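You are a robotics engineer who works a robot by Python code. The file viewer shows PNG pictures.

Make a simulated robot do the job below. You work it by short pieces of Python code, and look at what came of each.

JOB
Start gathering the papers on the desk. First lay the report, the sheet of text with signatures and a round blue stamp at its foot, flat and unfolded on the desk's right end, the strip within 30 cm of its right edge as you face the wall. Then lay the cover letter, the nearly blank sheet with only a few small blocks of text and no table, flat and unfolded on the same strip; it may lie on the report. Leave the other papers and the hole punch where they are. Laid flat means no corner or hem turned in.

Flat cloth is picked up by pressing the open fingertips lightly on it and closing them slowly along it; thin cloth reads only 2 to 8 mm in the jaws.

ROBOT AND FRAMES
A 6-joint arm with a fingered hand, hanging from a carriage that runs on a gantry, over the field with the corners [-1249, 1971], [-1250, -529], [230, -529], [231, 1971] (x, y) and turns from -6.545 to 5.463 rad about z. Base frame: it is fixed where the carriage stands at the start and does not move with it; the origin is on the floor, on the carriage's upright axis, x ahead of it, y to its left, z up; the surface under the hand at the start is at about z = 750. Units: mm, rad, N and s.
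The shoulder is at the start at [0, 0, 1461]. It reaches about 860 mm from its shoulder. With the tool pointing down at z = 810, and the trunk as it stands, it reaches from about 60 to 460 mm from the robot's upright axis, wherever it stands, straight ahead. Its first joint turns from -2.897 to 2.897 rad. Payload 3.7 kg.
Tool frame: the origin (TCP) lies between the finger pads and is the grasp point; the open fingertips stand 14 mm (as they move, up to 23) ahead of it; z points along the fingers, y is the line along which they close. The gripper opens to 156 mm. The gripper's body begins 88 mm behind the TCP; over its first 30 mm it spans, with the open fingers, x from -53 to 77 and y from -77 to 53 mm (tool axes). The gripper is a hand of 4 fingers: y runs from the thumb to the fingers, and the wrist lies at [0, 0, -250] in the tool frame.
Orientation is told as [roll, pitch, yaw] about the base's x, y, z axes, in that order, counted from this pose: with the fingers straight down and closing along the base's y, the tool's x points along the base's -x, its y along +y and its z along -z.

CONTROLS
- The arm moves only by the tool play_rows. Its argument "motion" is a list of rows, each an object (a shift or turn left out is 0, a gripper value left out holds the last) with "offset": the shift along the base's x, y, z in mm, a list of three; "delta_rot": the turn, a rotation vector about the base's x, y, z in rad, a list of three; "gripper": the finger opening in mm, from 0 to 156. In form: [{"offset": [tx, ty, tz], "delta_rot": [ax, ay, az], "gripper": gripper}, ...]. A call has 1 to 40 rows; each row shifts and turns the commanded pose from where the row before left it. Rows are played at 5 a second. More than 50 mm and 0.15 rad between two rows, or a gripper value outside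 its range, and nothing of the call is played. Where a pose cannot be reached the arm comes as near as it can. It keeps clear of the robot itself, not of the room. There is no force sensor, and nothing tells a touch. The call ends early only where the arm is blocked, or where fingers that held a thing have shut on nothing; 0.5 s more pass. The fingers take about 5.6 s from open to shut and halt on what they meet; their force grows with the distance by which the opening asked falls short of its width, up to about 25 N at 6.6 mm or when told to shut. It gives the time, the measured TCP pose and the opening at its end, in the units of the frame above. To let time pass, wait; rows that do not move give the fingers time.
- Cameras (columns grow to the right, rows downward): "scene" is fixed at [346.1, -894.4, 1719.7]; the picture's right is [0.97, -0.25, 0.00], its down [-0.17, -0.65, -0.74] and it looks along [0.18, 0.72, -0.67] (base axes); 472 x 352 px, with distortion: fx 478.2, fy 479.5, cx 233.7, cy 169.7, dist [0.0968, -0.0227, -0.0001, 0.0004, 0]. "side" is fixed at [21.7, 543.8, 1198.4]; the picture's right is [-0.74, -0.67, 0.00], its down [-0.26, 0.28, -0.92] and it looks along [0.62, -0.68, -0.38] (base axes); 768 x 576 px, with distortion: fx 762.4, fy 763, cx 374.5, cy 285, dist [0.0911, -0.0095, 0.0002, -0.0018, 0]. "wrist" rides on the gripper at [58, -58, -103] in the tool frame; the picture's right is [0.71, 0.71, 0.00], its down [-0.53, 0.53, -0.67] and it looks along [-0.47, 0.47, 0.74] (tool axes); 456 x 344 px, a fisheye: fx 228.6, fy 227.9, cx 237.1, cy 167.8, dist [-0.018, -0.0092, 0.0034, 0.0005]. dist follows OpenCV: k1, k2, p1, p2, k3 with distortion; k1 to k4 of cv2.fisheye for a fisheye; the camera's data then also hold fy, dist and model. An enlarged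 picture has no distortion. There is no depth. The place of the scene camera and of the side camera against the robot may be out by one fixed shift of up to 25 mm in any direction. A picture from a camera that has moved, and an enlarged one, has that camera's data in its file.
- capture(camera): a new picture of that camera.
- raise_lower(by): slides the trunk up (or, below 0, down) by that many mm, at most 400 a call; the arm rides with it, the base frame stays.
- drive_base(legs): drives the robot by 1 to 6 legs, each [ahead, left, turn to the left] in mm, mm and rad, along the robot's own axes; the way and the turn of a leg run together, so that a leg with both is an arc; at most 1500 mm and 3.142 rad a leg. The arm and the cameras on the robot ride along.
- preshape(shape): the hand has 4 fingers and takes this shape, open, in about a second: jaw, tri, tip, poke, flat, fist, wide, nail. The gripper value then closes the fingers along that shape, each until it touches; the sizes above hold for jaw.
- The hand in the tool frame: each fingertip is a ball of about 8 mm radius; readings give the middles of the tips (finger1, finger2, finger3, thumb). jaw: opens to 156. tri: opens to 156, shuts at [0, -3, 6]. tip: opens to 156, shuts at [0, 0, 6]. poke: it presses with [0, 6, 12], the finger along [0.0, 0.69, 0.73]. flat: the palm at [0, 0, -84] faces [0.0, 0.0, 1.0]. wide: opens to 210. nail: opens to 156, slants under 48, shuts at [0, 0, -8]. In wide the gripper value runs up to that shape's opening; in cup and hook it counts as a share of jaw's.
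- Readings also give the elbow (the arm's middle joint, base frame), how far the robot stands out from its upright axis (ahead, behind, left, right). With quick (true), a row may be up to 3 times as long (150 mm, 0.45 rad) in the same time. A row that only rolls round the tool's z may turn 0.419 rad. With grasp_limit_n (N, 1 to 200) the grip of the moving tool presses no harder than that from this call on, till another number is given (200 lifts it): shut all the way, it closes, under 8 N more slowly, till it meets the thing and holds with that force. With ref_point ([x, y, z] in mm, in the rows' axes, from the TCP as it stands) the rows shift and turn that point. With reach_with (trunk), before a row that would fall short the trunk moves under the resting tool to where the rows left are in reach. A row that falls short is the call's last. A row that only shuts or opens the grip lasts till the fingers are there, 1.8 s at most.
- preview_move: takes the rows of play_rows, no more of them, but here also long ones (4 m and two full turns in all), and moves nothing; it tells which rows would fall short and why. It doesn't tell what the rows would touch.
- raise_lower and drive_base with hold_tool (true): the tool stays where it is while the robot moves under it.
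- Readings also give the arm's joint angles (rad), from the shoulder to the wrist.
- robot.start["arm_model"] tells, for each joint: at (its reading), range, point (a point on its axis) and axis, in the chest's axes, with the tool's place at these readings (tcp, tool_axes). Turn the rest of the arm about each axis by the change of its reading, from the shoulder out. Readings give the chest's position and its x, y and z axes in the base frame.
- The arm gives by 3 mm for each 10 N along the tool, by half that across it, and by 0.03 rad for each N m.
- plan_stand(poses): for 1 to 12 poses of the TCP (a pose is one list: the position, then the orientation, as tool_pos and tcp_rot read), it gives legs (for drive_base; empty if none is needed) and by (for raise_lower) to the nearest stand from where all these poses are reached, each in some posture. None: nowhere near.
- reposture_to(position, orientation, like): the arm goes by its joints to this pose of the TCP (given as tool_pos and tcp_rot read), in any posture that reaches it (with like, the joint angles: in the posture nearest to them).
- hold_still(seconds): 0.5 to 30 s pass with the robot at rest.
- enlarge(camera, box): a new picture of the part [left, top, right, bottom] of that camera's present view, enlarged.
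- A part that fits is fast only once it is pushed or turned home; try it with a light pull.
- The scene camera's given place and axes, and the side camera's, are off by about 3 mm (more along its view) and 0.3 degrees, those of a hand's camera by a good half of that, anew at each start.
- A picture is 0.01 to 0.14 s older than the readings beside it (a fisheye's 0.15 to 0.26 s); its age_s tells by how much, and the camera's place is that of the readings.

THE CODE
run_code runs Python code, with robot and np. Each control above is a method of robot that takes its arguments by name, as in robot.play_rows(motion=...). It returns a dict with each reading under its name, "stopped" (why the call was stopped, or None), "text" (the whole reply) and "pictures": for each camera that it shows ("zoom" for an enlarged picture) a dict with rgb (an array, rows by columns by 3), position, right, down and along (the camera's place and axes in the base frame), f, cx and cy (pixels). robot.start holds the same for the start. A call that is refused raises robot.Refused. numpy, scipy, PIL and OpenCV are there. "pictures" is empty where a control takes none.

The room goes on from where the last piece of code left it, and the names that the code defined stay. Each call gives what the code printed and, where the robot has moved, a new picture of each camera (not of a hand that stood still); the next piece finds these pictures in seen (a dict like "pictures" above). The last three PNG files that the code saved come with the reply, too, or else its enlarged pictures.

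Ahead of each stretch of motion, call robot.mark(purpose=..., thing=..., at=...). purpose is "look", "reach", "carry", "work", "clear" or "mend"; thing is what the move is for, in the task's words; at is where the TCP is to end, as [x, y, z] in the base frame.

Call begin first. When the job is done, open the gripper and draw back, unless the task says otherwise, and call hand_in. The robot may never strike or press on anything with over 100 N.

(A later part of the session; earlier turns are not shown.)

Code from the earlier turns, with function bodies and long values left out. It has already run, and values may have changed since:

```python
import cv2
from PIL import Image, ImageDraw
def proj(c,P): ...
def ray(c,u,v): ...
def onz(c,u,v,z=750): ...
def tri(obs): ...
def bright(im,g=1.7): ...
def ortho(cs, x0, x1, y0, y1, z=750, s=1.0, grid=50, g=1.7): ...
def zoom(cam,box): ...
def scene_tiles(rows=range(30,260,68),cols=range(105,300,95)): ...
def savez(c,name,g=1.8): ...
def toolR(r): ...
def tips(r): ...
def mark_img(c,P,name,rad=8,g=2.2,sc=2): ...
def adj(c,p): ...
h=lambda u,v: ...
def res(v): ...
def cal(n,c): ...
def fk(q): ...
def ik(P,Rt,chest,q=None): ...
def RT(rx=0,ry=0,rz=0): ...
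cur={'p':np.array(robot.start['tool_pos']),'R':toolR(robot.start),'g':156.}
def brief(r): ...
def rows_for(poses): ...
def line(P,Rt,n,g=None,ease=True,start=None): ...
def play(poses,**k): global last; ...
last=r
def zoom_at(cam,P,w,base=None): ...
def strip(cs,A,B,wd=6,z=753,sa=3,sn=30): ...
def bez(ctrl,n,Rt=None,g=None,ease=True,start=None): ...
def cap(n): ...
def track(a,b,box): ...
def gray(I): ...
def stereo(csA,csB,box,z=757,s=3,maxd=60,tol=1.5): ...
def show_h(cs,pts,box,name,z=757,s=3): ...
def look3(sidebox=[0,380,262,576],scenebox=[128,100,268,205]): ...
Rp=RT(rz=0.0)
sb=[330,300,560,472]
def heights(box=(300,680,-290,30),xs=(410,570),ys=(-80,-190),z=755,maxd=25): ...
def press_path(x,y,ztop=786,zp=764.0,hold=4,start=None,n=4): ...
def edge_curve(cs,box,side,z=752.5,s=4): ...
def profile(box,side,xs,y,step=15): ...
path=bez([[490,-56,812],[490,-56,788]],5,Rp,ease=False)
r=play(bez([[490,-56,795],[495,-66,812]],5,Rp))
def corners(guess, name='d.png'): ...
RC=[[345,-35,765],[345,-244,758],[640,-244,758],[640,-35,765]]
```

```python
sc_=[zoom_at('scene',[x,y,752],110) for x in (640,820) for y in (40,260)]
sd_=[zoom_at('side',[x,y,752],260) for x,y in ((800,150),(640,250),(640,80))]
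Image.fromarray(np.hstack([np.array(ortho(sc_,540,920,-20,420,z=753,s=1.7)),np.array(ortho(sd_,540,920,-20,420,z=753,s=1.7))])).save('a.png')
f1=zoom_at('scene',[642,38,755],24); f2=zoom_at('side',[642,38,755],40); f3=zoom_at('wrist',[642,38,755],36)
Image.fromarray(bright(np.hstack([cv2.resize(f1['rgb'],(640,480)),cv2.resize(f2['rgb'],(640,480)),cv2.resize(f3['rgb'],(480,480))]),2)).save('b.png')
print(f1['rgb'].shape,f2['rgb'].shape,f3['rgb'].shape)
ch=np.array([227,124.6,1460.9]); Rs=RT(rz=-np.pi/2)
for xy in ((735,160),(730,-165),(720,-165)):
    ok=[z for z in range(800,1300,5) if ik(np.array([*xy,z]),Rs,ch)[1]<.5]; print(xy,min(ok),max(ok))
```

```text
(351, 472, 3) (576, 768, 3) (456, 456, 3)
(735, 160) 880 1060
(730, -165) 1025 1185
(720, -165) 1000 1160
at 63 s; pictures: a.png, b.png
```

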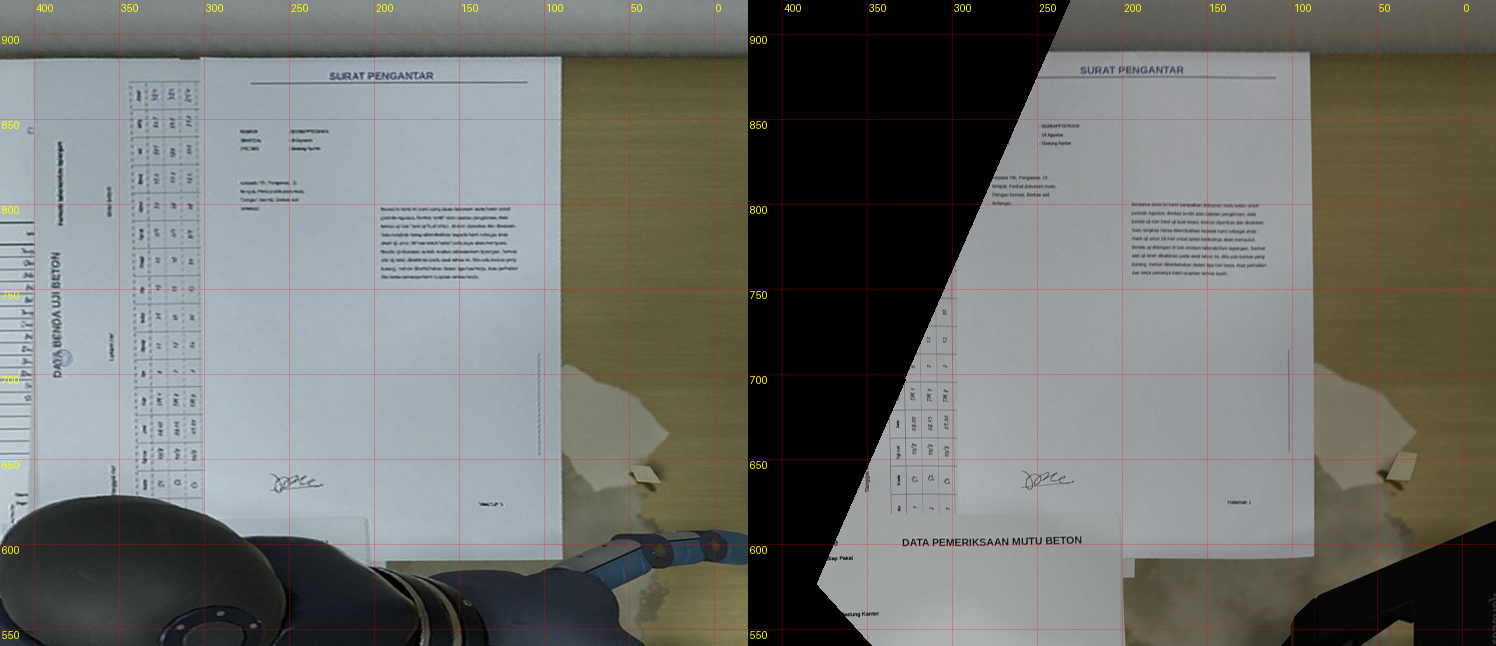

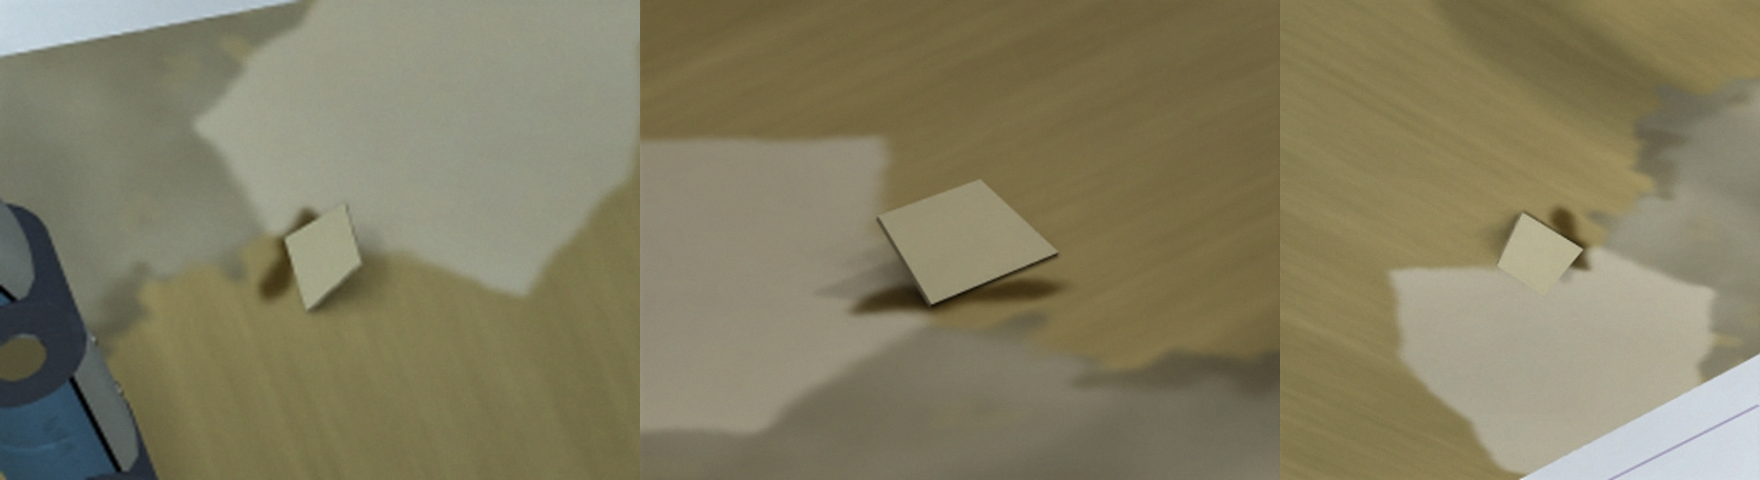

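```python
path=bez([[560,-60,885],[735,155,890]],16,Rs,g=70)
pv=robot.preview_move(motion=rows_for(path))['text']; print(pv)
print(max(np.linalg.norm(r_['delta_rot']) for r_ in rows_for(path)))
if pv.startswith('every'):
    robot.mark(purpose='reach',thing='the cover letter',at=[735,155,763.5])
    r=robot.preshape(shape='tip')
    r=play(path)
    if not r['stopped']:
        r=robot.raise_lower(by=-165,hold_tool=True); brief(r); last=r
        if not r['stopped']:
            r=robot.raise_lower(by=float(778-r['tool_pos'][2])); print(r['text']); last=r
    cur['p']=np.array(last['tool_pos']); cur['R']=toolR(last)
    look3(sidebox=[0,230,330,478],scenebox=[200,85,360,205])
```

```text
every row is in reach
fingertips at the last pose, as now bent (base frame): [[735.0, 242.0, 884.0], [821.0, 156.0, 884.0], [735.0, 70.0, 884.0], [649.0, 156.0, 884.0]]
0.14649516524307893
{'stopped': None, 'clock': 67.5, 'tool_pos': [734.6, 157.3, 891.6], 'tcp_rot': [-0.001, -0.005, -1.569], 'gripper_width': 69.6, 'fingertips': [[112.9, 0.3, -9.7], [0.5, 43.4, 6.2], [-114.2, 0.7, -11.5], [0.3, -43.1, 6.2]], 'joint angles': [-0.068, 0.766, 0.0, 0.559, 0.019, -1.326, 0.047], 'chest position': [227.0, 123.9, 1460.9]}
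{'stopped': None, 'clock': 70.9, 'tool_pos': [734.5, 155.5, 891.5], 'tcp_rot': [0.0, -0.001, -1.568], 'gripper_width': 69.6, 'fingertips': [[112.9, 0.3, -9.7], [0.5, 43.4, 6.2], [-114.2, 0.7, -11.5], [0.3, -43.1, 6.2]], 'joint angles': [-0.063, 0.728, 0.0, 1.257, -0.002, -1.984, 0.061], 'chest position': [226.5, 124.3, 1297.1]}
clock: 72.8
tool_pos: [735.8, 155.9, 778.1]
tcp_rot: [0.0, -0.001, -1.568]
gripper_width: 69.6
shape: tip
fingertips: [[112.9, 0.3, -9.7], [0.5, 43.4, 6.2], [-114.2, 0.7, -11.5], [0.3, -43.1, 6.2]]
joint angles: [-0.063, 0.731, 0.0, 1.253, -0.002, -1.984, 0.061]
elbow: [478.6, 139.3, 953.6]
trunk travel left (down, up): [-249.0, 430.0]
robot x, y, heading: [227.6, 125.5, -0.002]
stands out: [587.0, 94.0, 157.0, 95.0]
chest position: [227.2, 123.6, 1184.2]
chest axes: [[1.0, -0.0015, 0.0], [0.0015, 1.0, 0.0], [0.0, 0.0, 1.0]]
every row is in reach
fingertips at the last pose, as now bent (base frame): [[735.0, 269.0, 787.0], [779.0, 156.0, 771.0], [736.0, 41.0, 789.0], [693.0, 156.0, 771.0]]
at 73 s; pictures: scene, wrist, side, a.png, c.png
```

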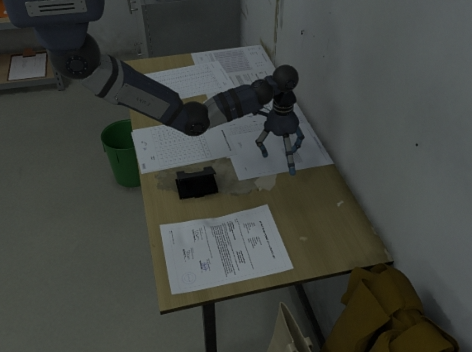

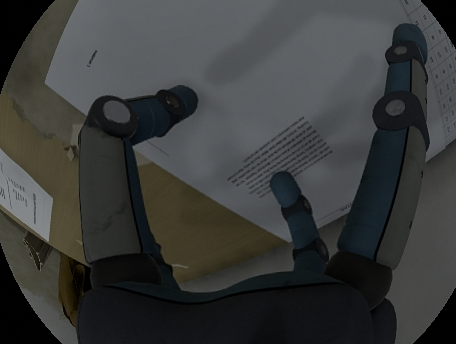

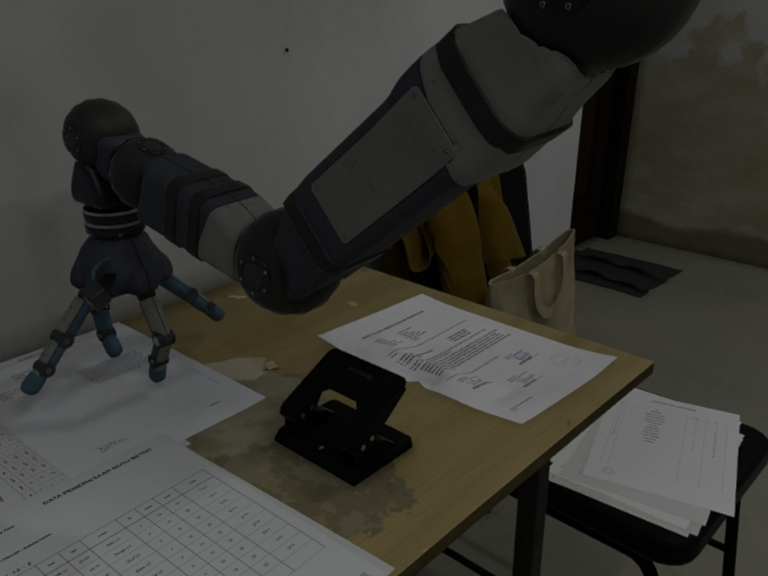

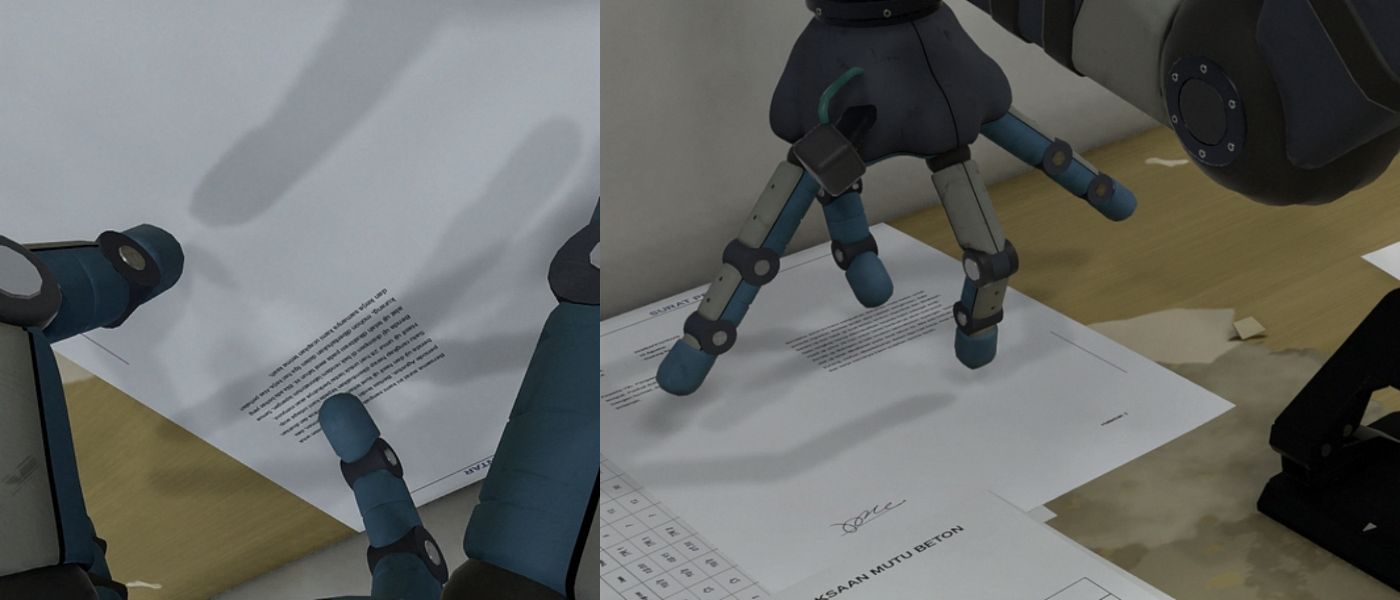

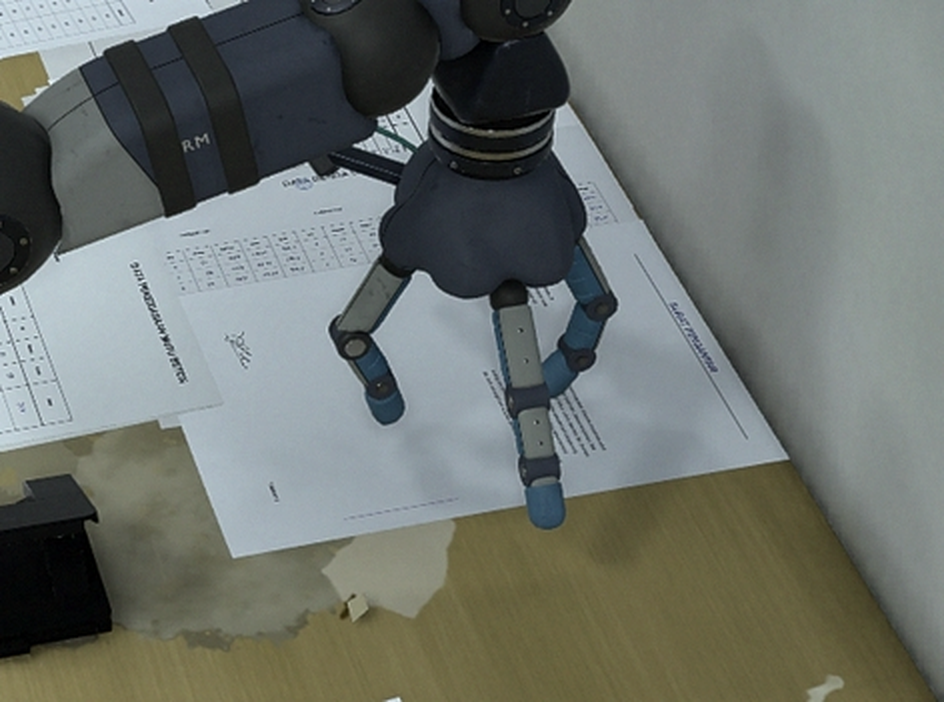

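```python
def letter_view(y0=-290,y1=420,name='b.png',s=1.7):
    sc_=[zoom_at('scene',[x,y,752],120) for x in (620,820) for y in (-190,10,260)]
    sd_=[cal('side',cap('side'))]+[zoom_at('side',[x,y,752],260) for x,y in ((800,150),(640,250),(640,80),(780,-120),(600,-120))]
    Image.fromarray(np.vstack([np.array(ortho(sc_,540,920,y0,y1,z=753,s=s)),np.array(ortho(sd_,540,920,y0,y1,z=753,s=s))])).save(name)
ZS=763.2
r=play([(np.array([735.5,156,z]),Rs,None) for z in (773,768,765,ZS,ZS)])
if not r['stopped'] and r['tool_pos'][2]>ZS+0.4:
    robot.mark(purpose='carry',thing='the cover letter',at=[727,-168,ZS])
    r=play(line([734.5,121,ZS],Rs,5))
letter_view()
```

```text
{'stopped': None, 'clock': 74.1, 'tool_pos': [734.8, 156.5, 766.0], 'tcp_rot': [-0.001, 0.0, -1.568], 'gripper_width': 70.0, 'fingertips': [[112.9, 0.3, -9.7], [-0.3, 42.2, 5.8], [-114.2, 0.7, -11.5], [0.0, -43.3, 6.0]], 'joint angles': [-0.065, 0.719, 0.0, 1.227, -0.002, -1.946, 0.063], 'chest position': [227.4, 123.8, 1184.2]}
{'stopped': None, 'clock': 75.7, 'tool_pos': [737.4, 122.2, 766.1], 'tcp_rot': [0.007, 0.003, -1.569], 'gripper_width': 70.7, 'fingertips': [[112.9, 0.3, -9.7], [0.3, 44.2, 5.9], [-114.2, 0.7, -11.5], [0.4, -42.3, 5.5]], 'joint angles': [0.002, 0.71, 0.0, 1.243, 0.009, -1.946, -0.01], 'chest position': [227.6, 123.8, 1184.2]}
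at 76 s; pictures: scene, wrist, side, b.png
```

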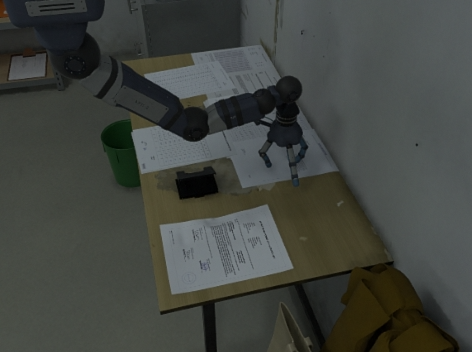

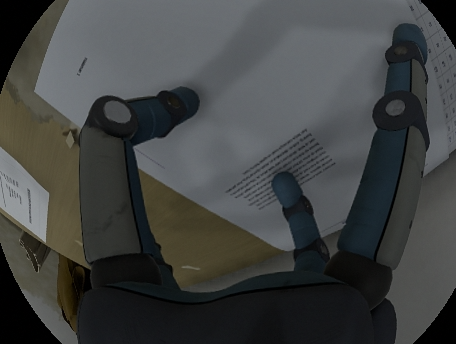

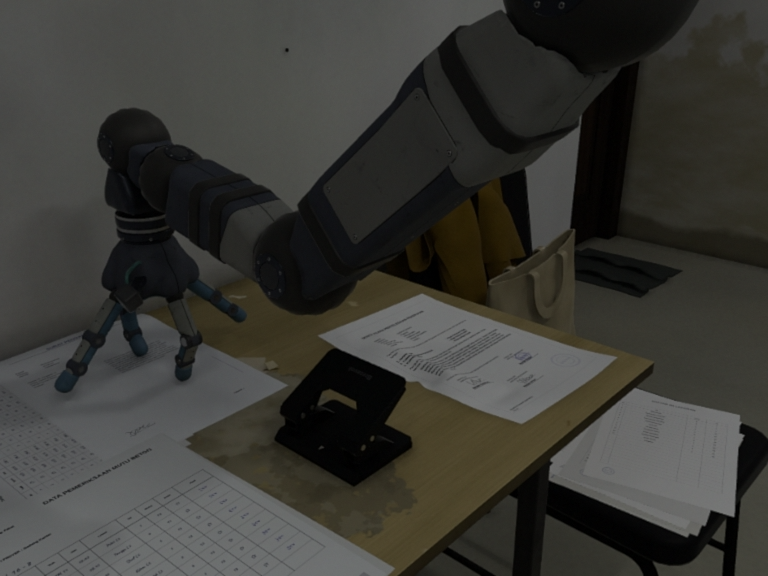

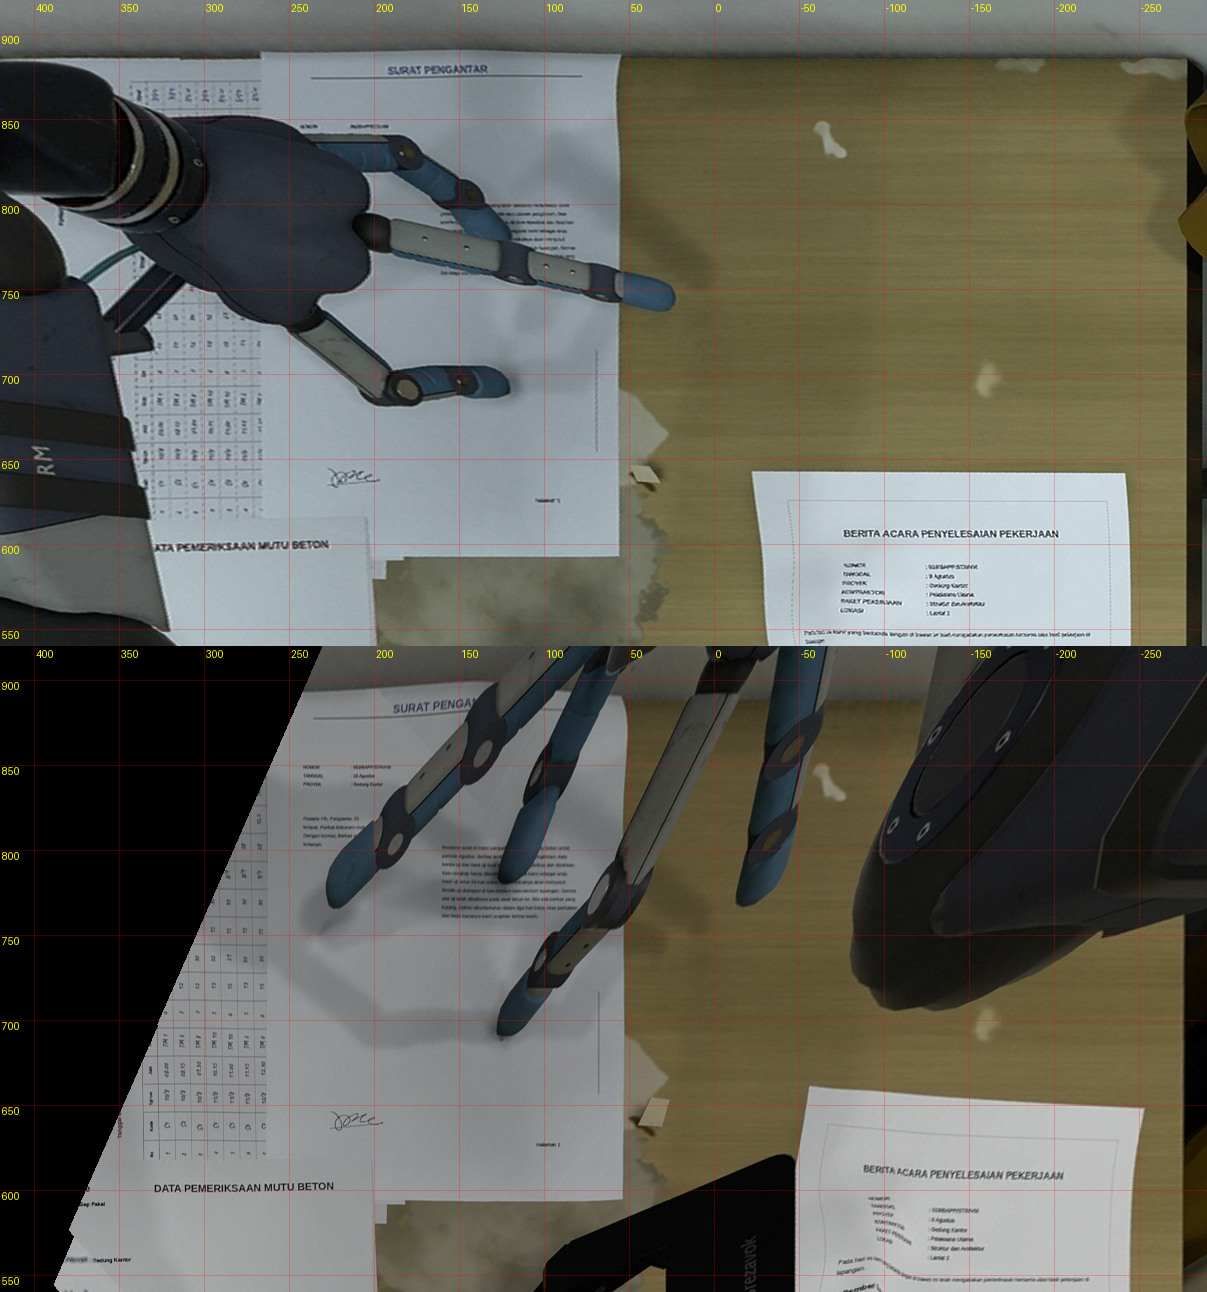

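```python
ZS=764.0
r=play(bez([[729,116,ZS],[729,96,ZS]],5,Rs))
letter_view()
savez(zoom_at('side',[642,38,755],110),'c.png')
```

```text
{'stopped': None, 'clock': 77.2, 'tool_pos': [731.1, 97.0, 765.0], 'tcp_rot': [0.004, 0.005, -1.574], 'gripper_width': 71.0, 'fingertips': [[112.9, 0.3, -9.7], [0.3, 44.2, 5.9], [-114.2, 0.7, -11.5], [-0.8, -43.2, 6.0]], 'joint angles': [0.054, 0.698, 0.0, 1.269, 0.01, -1.963, -0.061], 'chest position': [227.4, 123.8, 1184.2]}
at 77 s; pictures: scene, wrist, side, b.png, c.png
```

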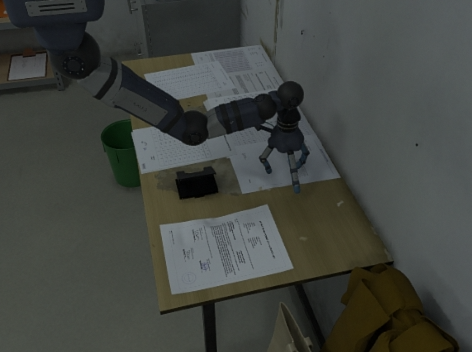

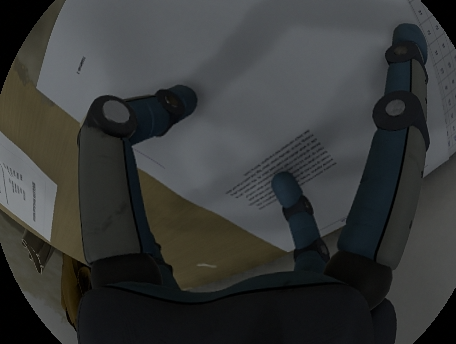

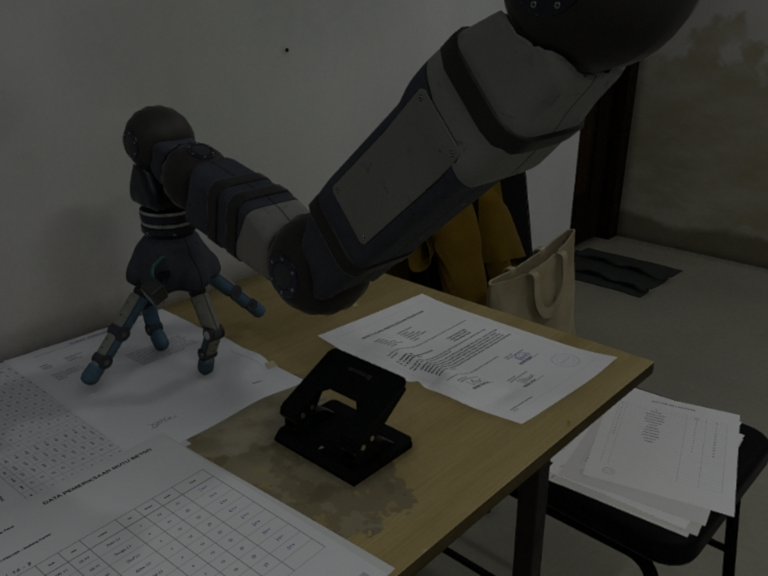

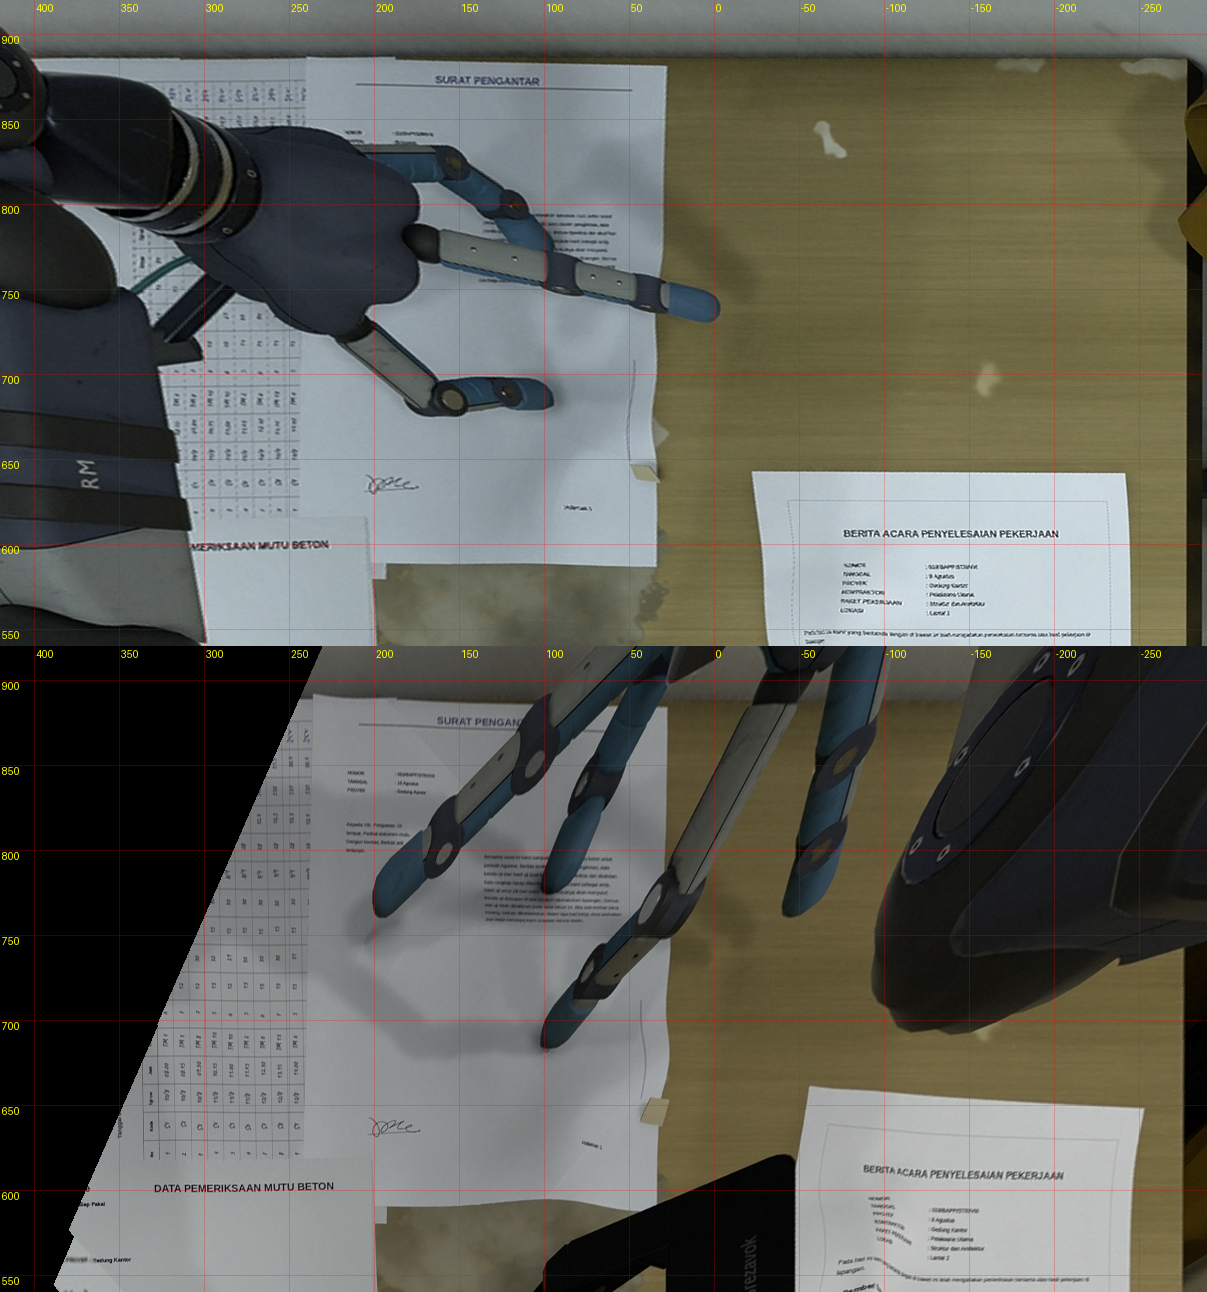

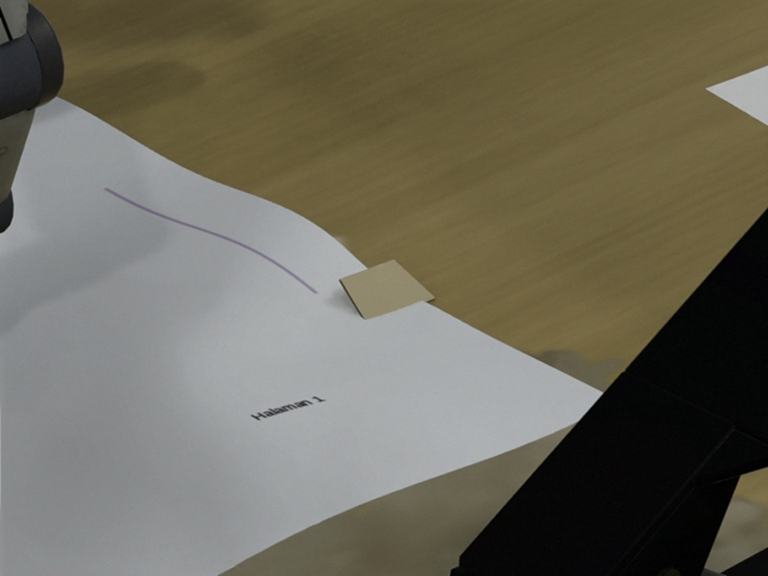

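```python
robot.mark(purpose='mend',thing='the cover letter (free its edge from the veneer chip)',at=[727,122,ZS])
r=play(line([727,122,ZS],Rs,4))
letter_view()
savez(zoom_at('side',[642,38,755],110),'c.png')
```

```text
{'stopped': None, 'clock': 78.5, 'tool_pos': [728.2, 121.7, 765.8], 'tcp_rot': [0.002, 0.001, -1.574], 'gripper_width': 70.4, 'fingertips': [[112.9, 0.3, -9.7], [-0.2, 43.0, 6.4], [-114.2, 0.7, -11.5], [-0.8, -43.2, 6.0]], 'joint angles': [0.003, 0.688, 0.0, 1.286, 0.003, -1.972, -0.005], 'chest position': [227.5, 123.4, 1184.2]}
at 79 s; pictures: scene, wrist, side, b.png, c.png
```

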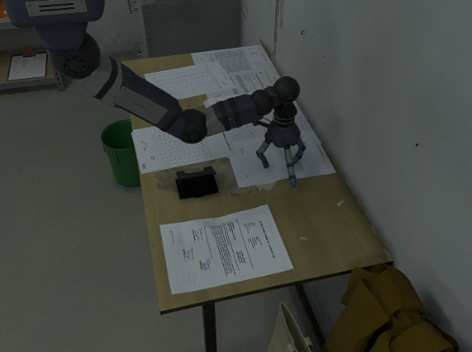

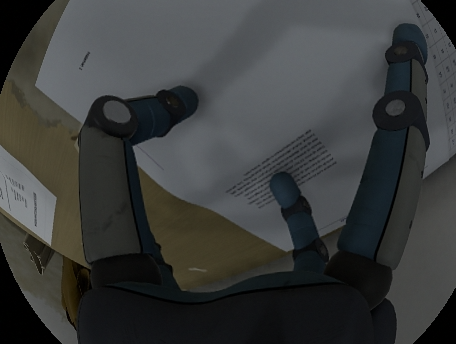

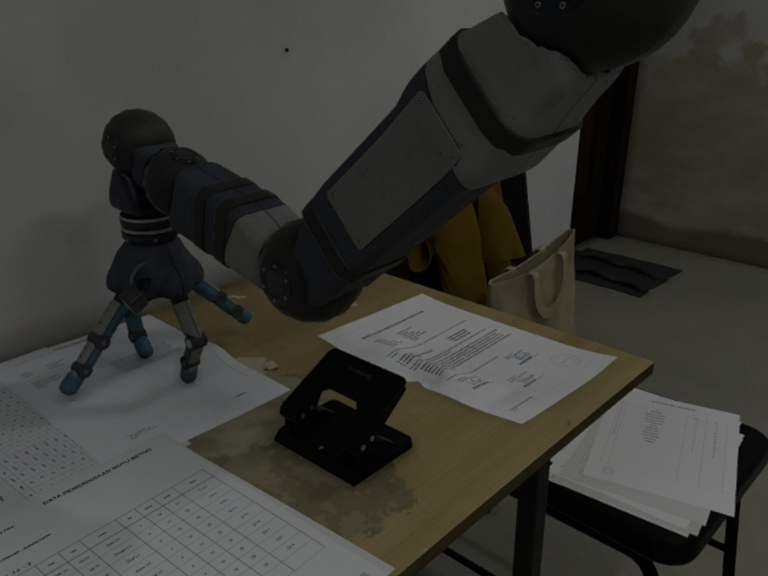

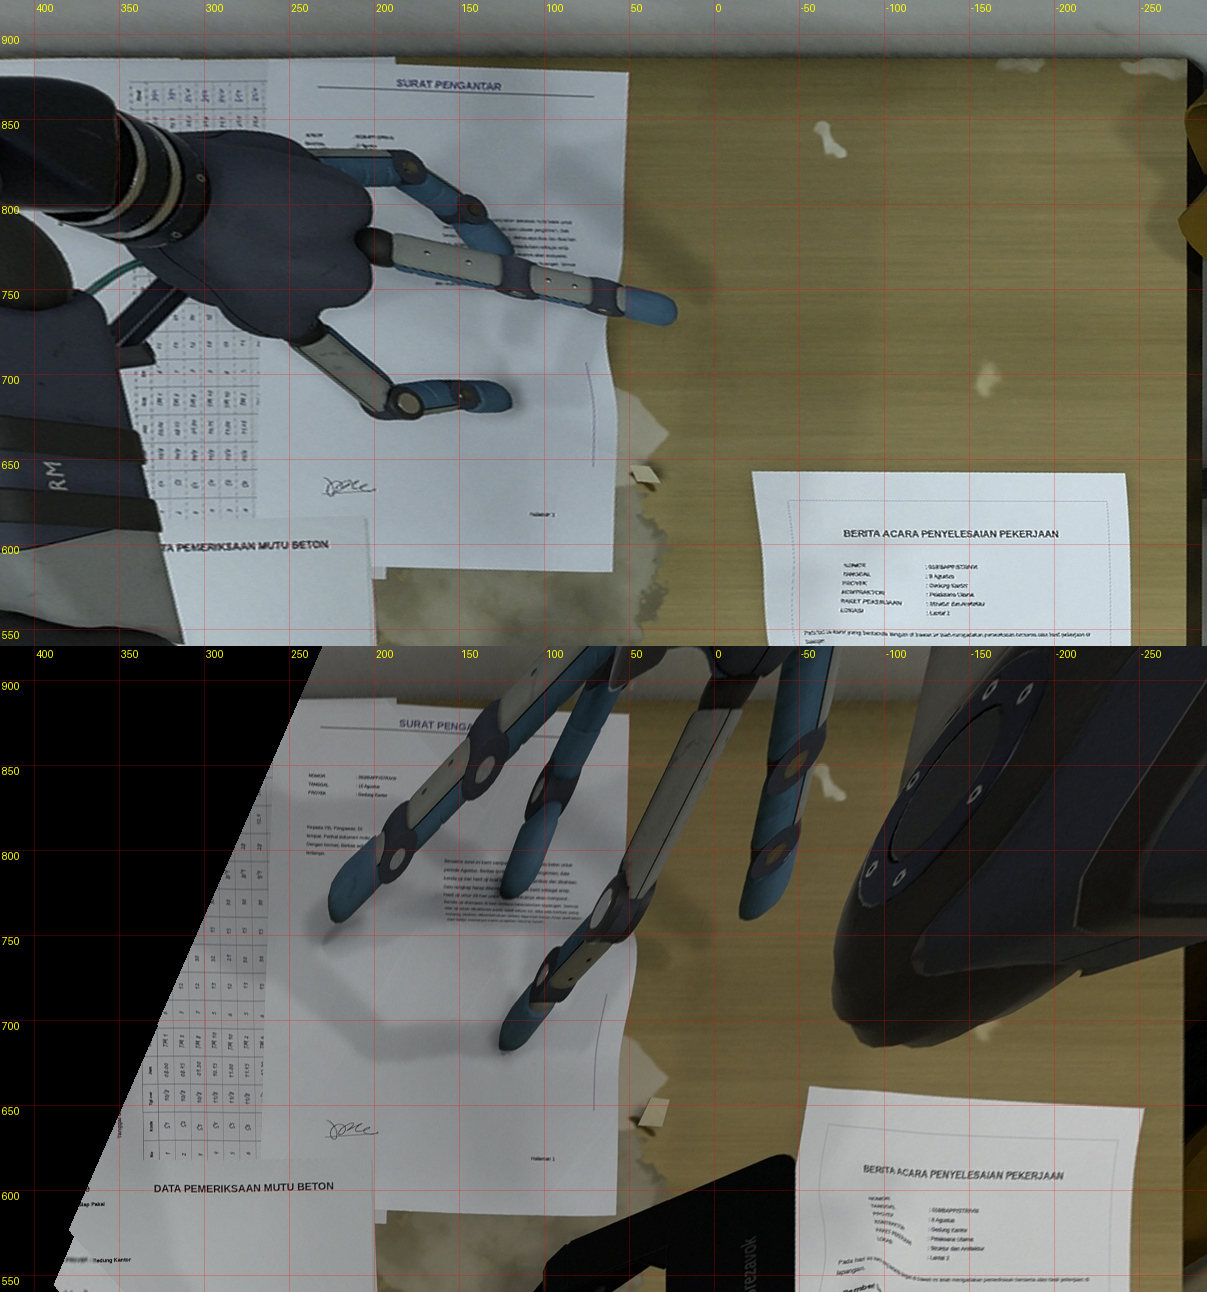

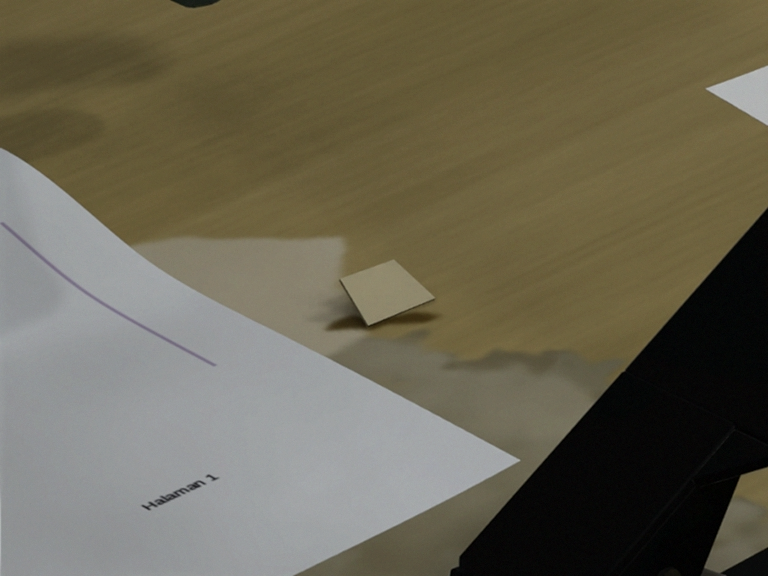

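```python
Rl=RT(rz=-0.032); Pl=np.array([732,107,764.0])
p0=cur['p'].copy(); path=[(p0+[0,0,6],Rs,None)]
w=np.array([.07,.13,.147,.147,.147,.147,.147,.147,.147,.147,.11,.06]); s_=np.cumsum(w)/w.sum()
for s,z in zip(s_,[776,777,777,777,777,777,777,777,777,776,774,771]):
    p=p0+(Pl-p0)*s; p[2]=z; path.append((p,RT(rz=-np.pi/2+(np.pi/2-0.032)*s),64))
pv=robot.preview_move(motion=rows_for(path))['text']; print(pv)
if pv.startswith('every'):
    robot.mark(purpose='reach',thing='the cover letter',at=[float(a) for a in Pl])
    r=play(path)
    tp=tips(r); print(tp)
    W=[cal('wrist',cap('wrist'))]+[cal('wrist',zoom('wrist',b)) for b in ([20,0,190,170],[150,0,320,170],[270,0,440,170],[130,70,300,240])]
    ortho(W,560,900,0,300,z=753,s=2.5).save('b.png')
    look3(sidebox=[30,240,330,465],scenebox=[215,105,355,210])
```

```text
every row is in reach
fingertips at the last pose, as now bent (base frame): [[619.0, 111.0, 780.0], [734.0, 150.0, 764.0], [847.0, 103.0, 782.0], [731.0, 64.0, 764.0]]
{'stopped': None, 'clock': 81.6, 'tool_pos': [733.0, 107.1, 769.0], 'tcp_rot': [0.003, -0.001, -0.034], 'gripper_width': 63.9, 'fingertips': [[115.3, -0.3, -11.7], [0.2, 40.1, 7.2], [-111.9, 0.7, -8.9], [0.8, -40.1, 6.0]], 'joint angles': [0.033, 0.709, 0.0, 1.264, 0.003, -1.972, -1.576], 'chest position': [226.9, 123.6, 1184.2]}
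[[617.744 110.685 780.584]
 [734.171 147.205 761.92 ]
 [844.849 103.969 778.014]
 [730.844  67.068 762.879]]
every row is in reach
fingertips at the last pose, as now bent (base frame): [[617.0, 111.0, 781.0], [733.0, 147.0, 764.0], [844.0, 103.0, 779.0], [731.0, 67.0, 764.0]]
at 82 s; pictures: scene, wrist, side, b.png, a.png, c.png
```

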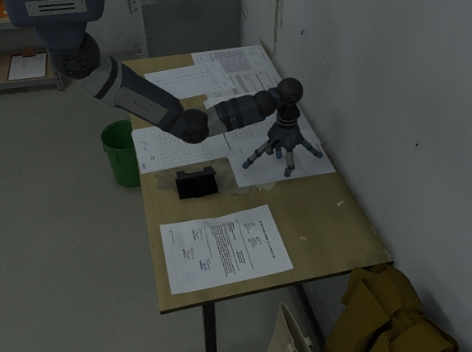

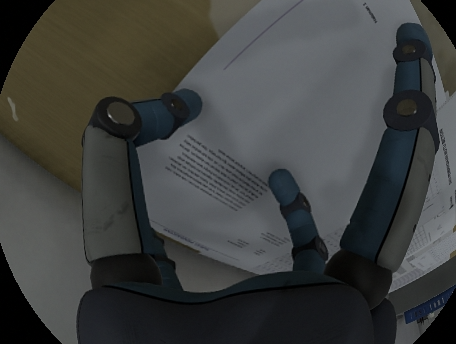

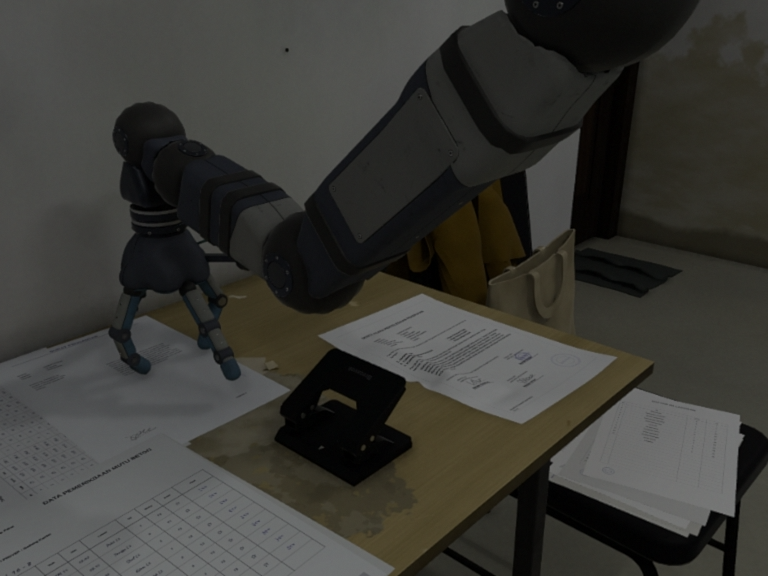

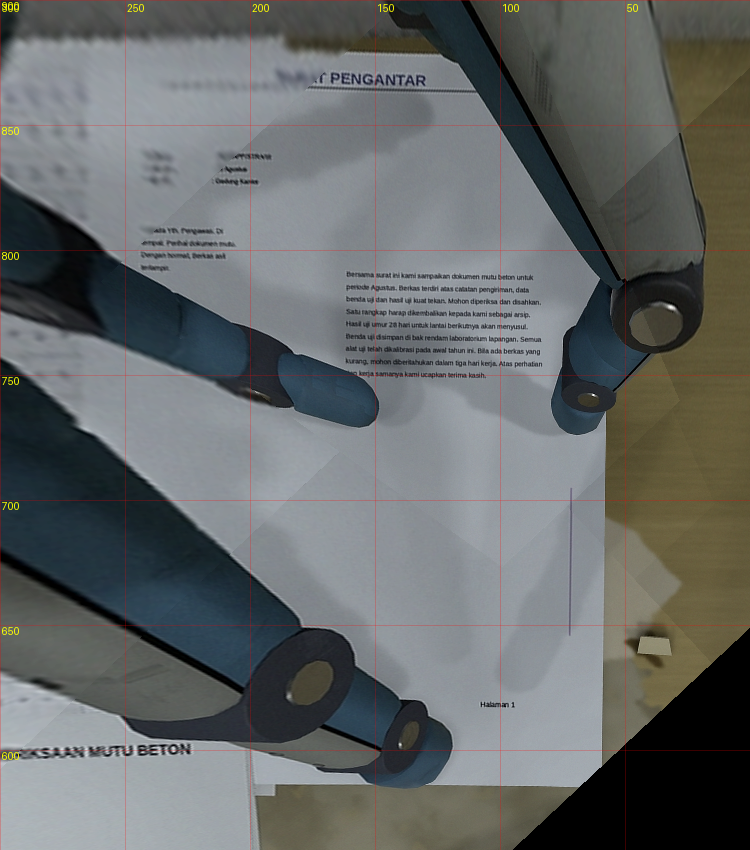

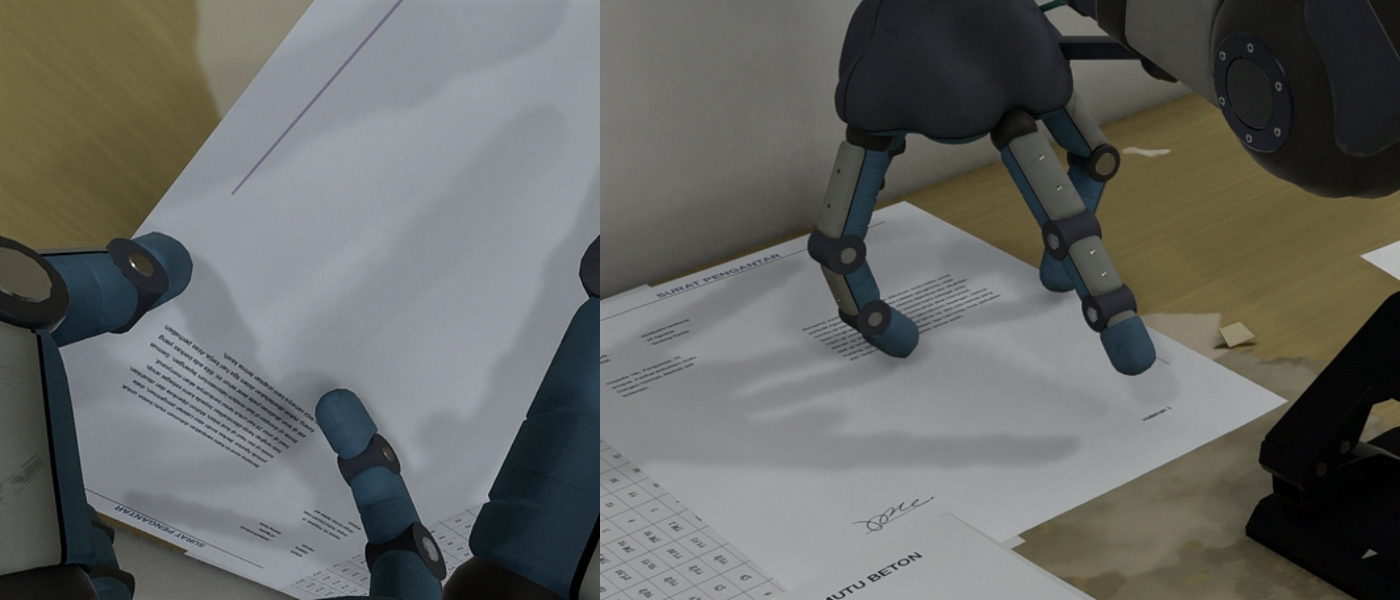

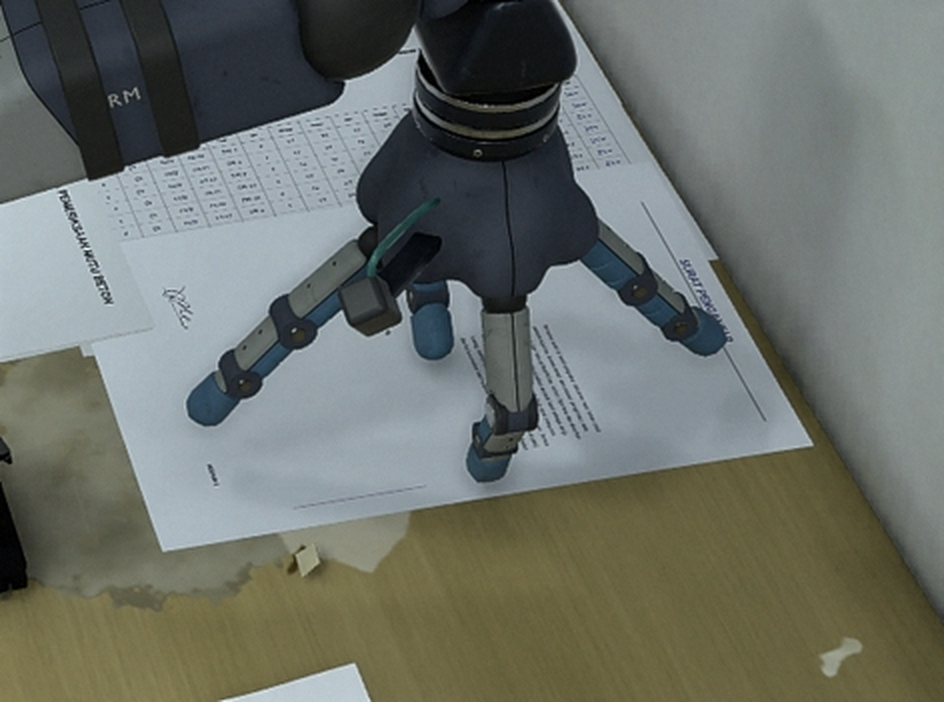

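```python
Pl=np.array([732,109,764.0])
r=play([(Pl+[0,0,4],Rl,None),(Pl+[0,0,1.5],Rl,None),(Pl,Rl,None)],grasp_limit_n=3)
r=play([(Pl,Rl,g) for g in (60,56,52,48)])
LB=dict(sidebox=[30,240,330,465],scenebox=[215,105,355,210])
look3(**LB)
```

```text
{'stopped': None, 'clock': 82.4, 'tool_pos': [733.2, 109.3, 765.1], 'tcp_rot': [0.004, 0.0, -0.035], 'gripper_width': 64.6, 'fingertips': [[115.3, -0.3, -11.7], [0.2, 40.1, 7.2], [-111.9, 0.7, -8.9], [0.8, -40.1, 6.0]], 'joint angles': [0.028, 0.705, 0.0, 1.253, 0.007, -1.958, -1.573], 'chest position': [227.2, 123.6, 1184.3]}
{'stopped': None, 'clock': 83.9, 'tool_pos': [733.4, 108.9, 764.6], 'tcp_rot': [-0.001, 0.001, -0.036], 'gripper_width': 53.5, 'fingertips': [[103.4, 0.3, -3.3], [-0.4, 33.0, 4.6], [-103.8, 0.8, -2.4], [-0.5, -33.8, 6.5]], 'joint angles': [0.03, 0.705, 0.0, 1.251, 0.002, -1.957, -1.567], 'chest position': [227.3, 123.6, 1184.2]}
every row is in reach
fingertips at the last pose, as now bent (base frame): [[629.0, 112.0, 765.0], [733.0, 138.0, 758.0], [837.0, 105.0, 766.0], [731.0, 79.0, 758.0]]
at 85 s; pictures: scene, wrist, side, a.png, c.png
```

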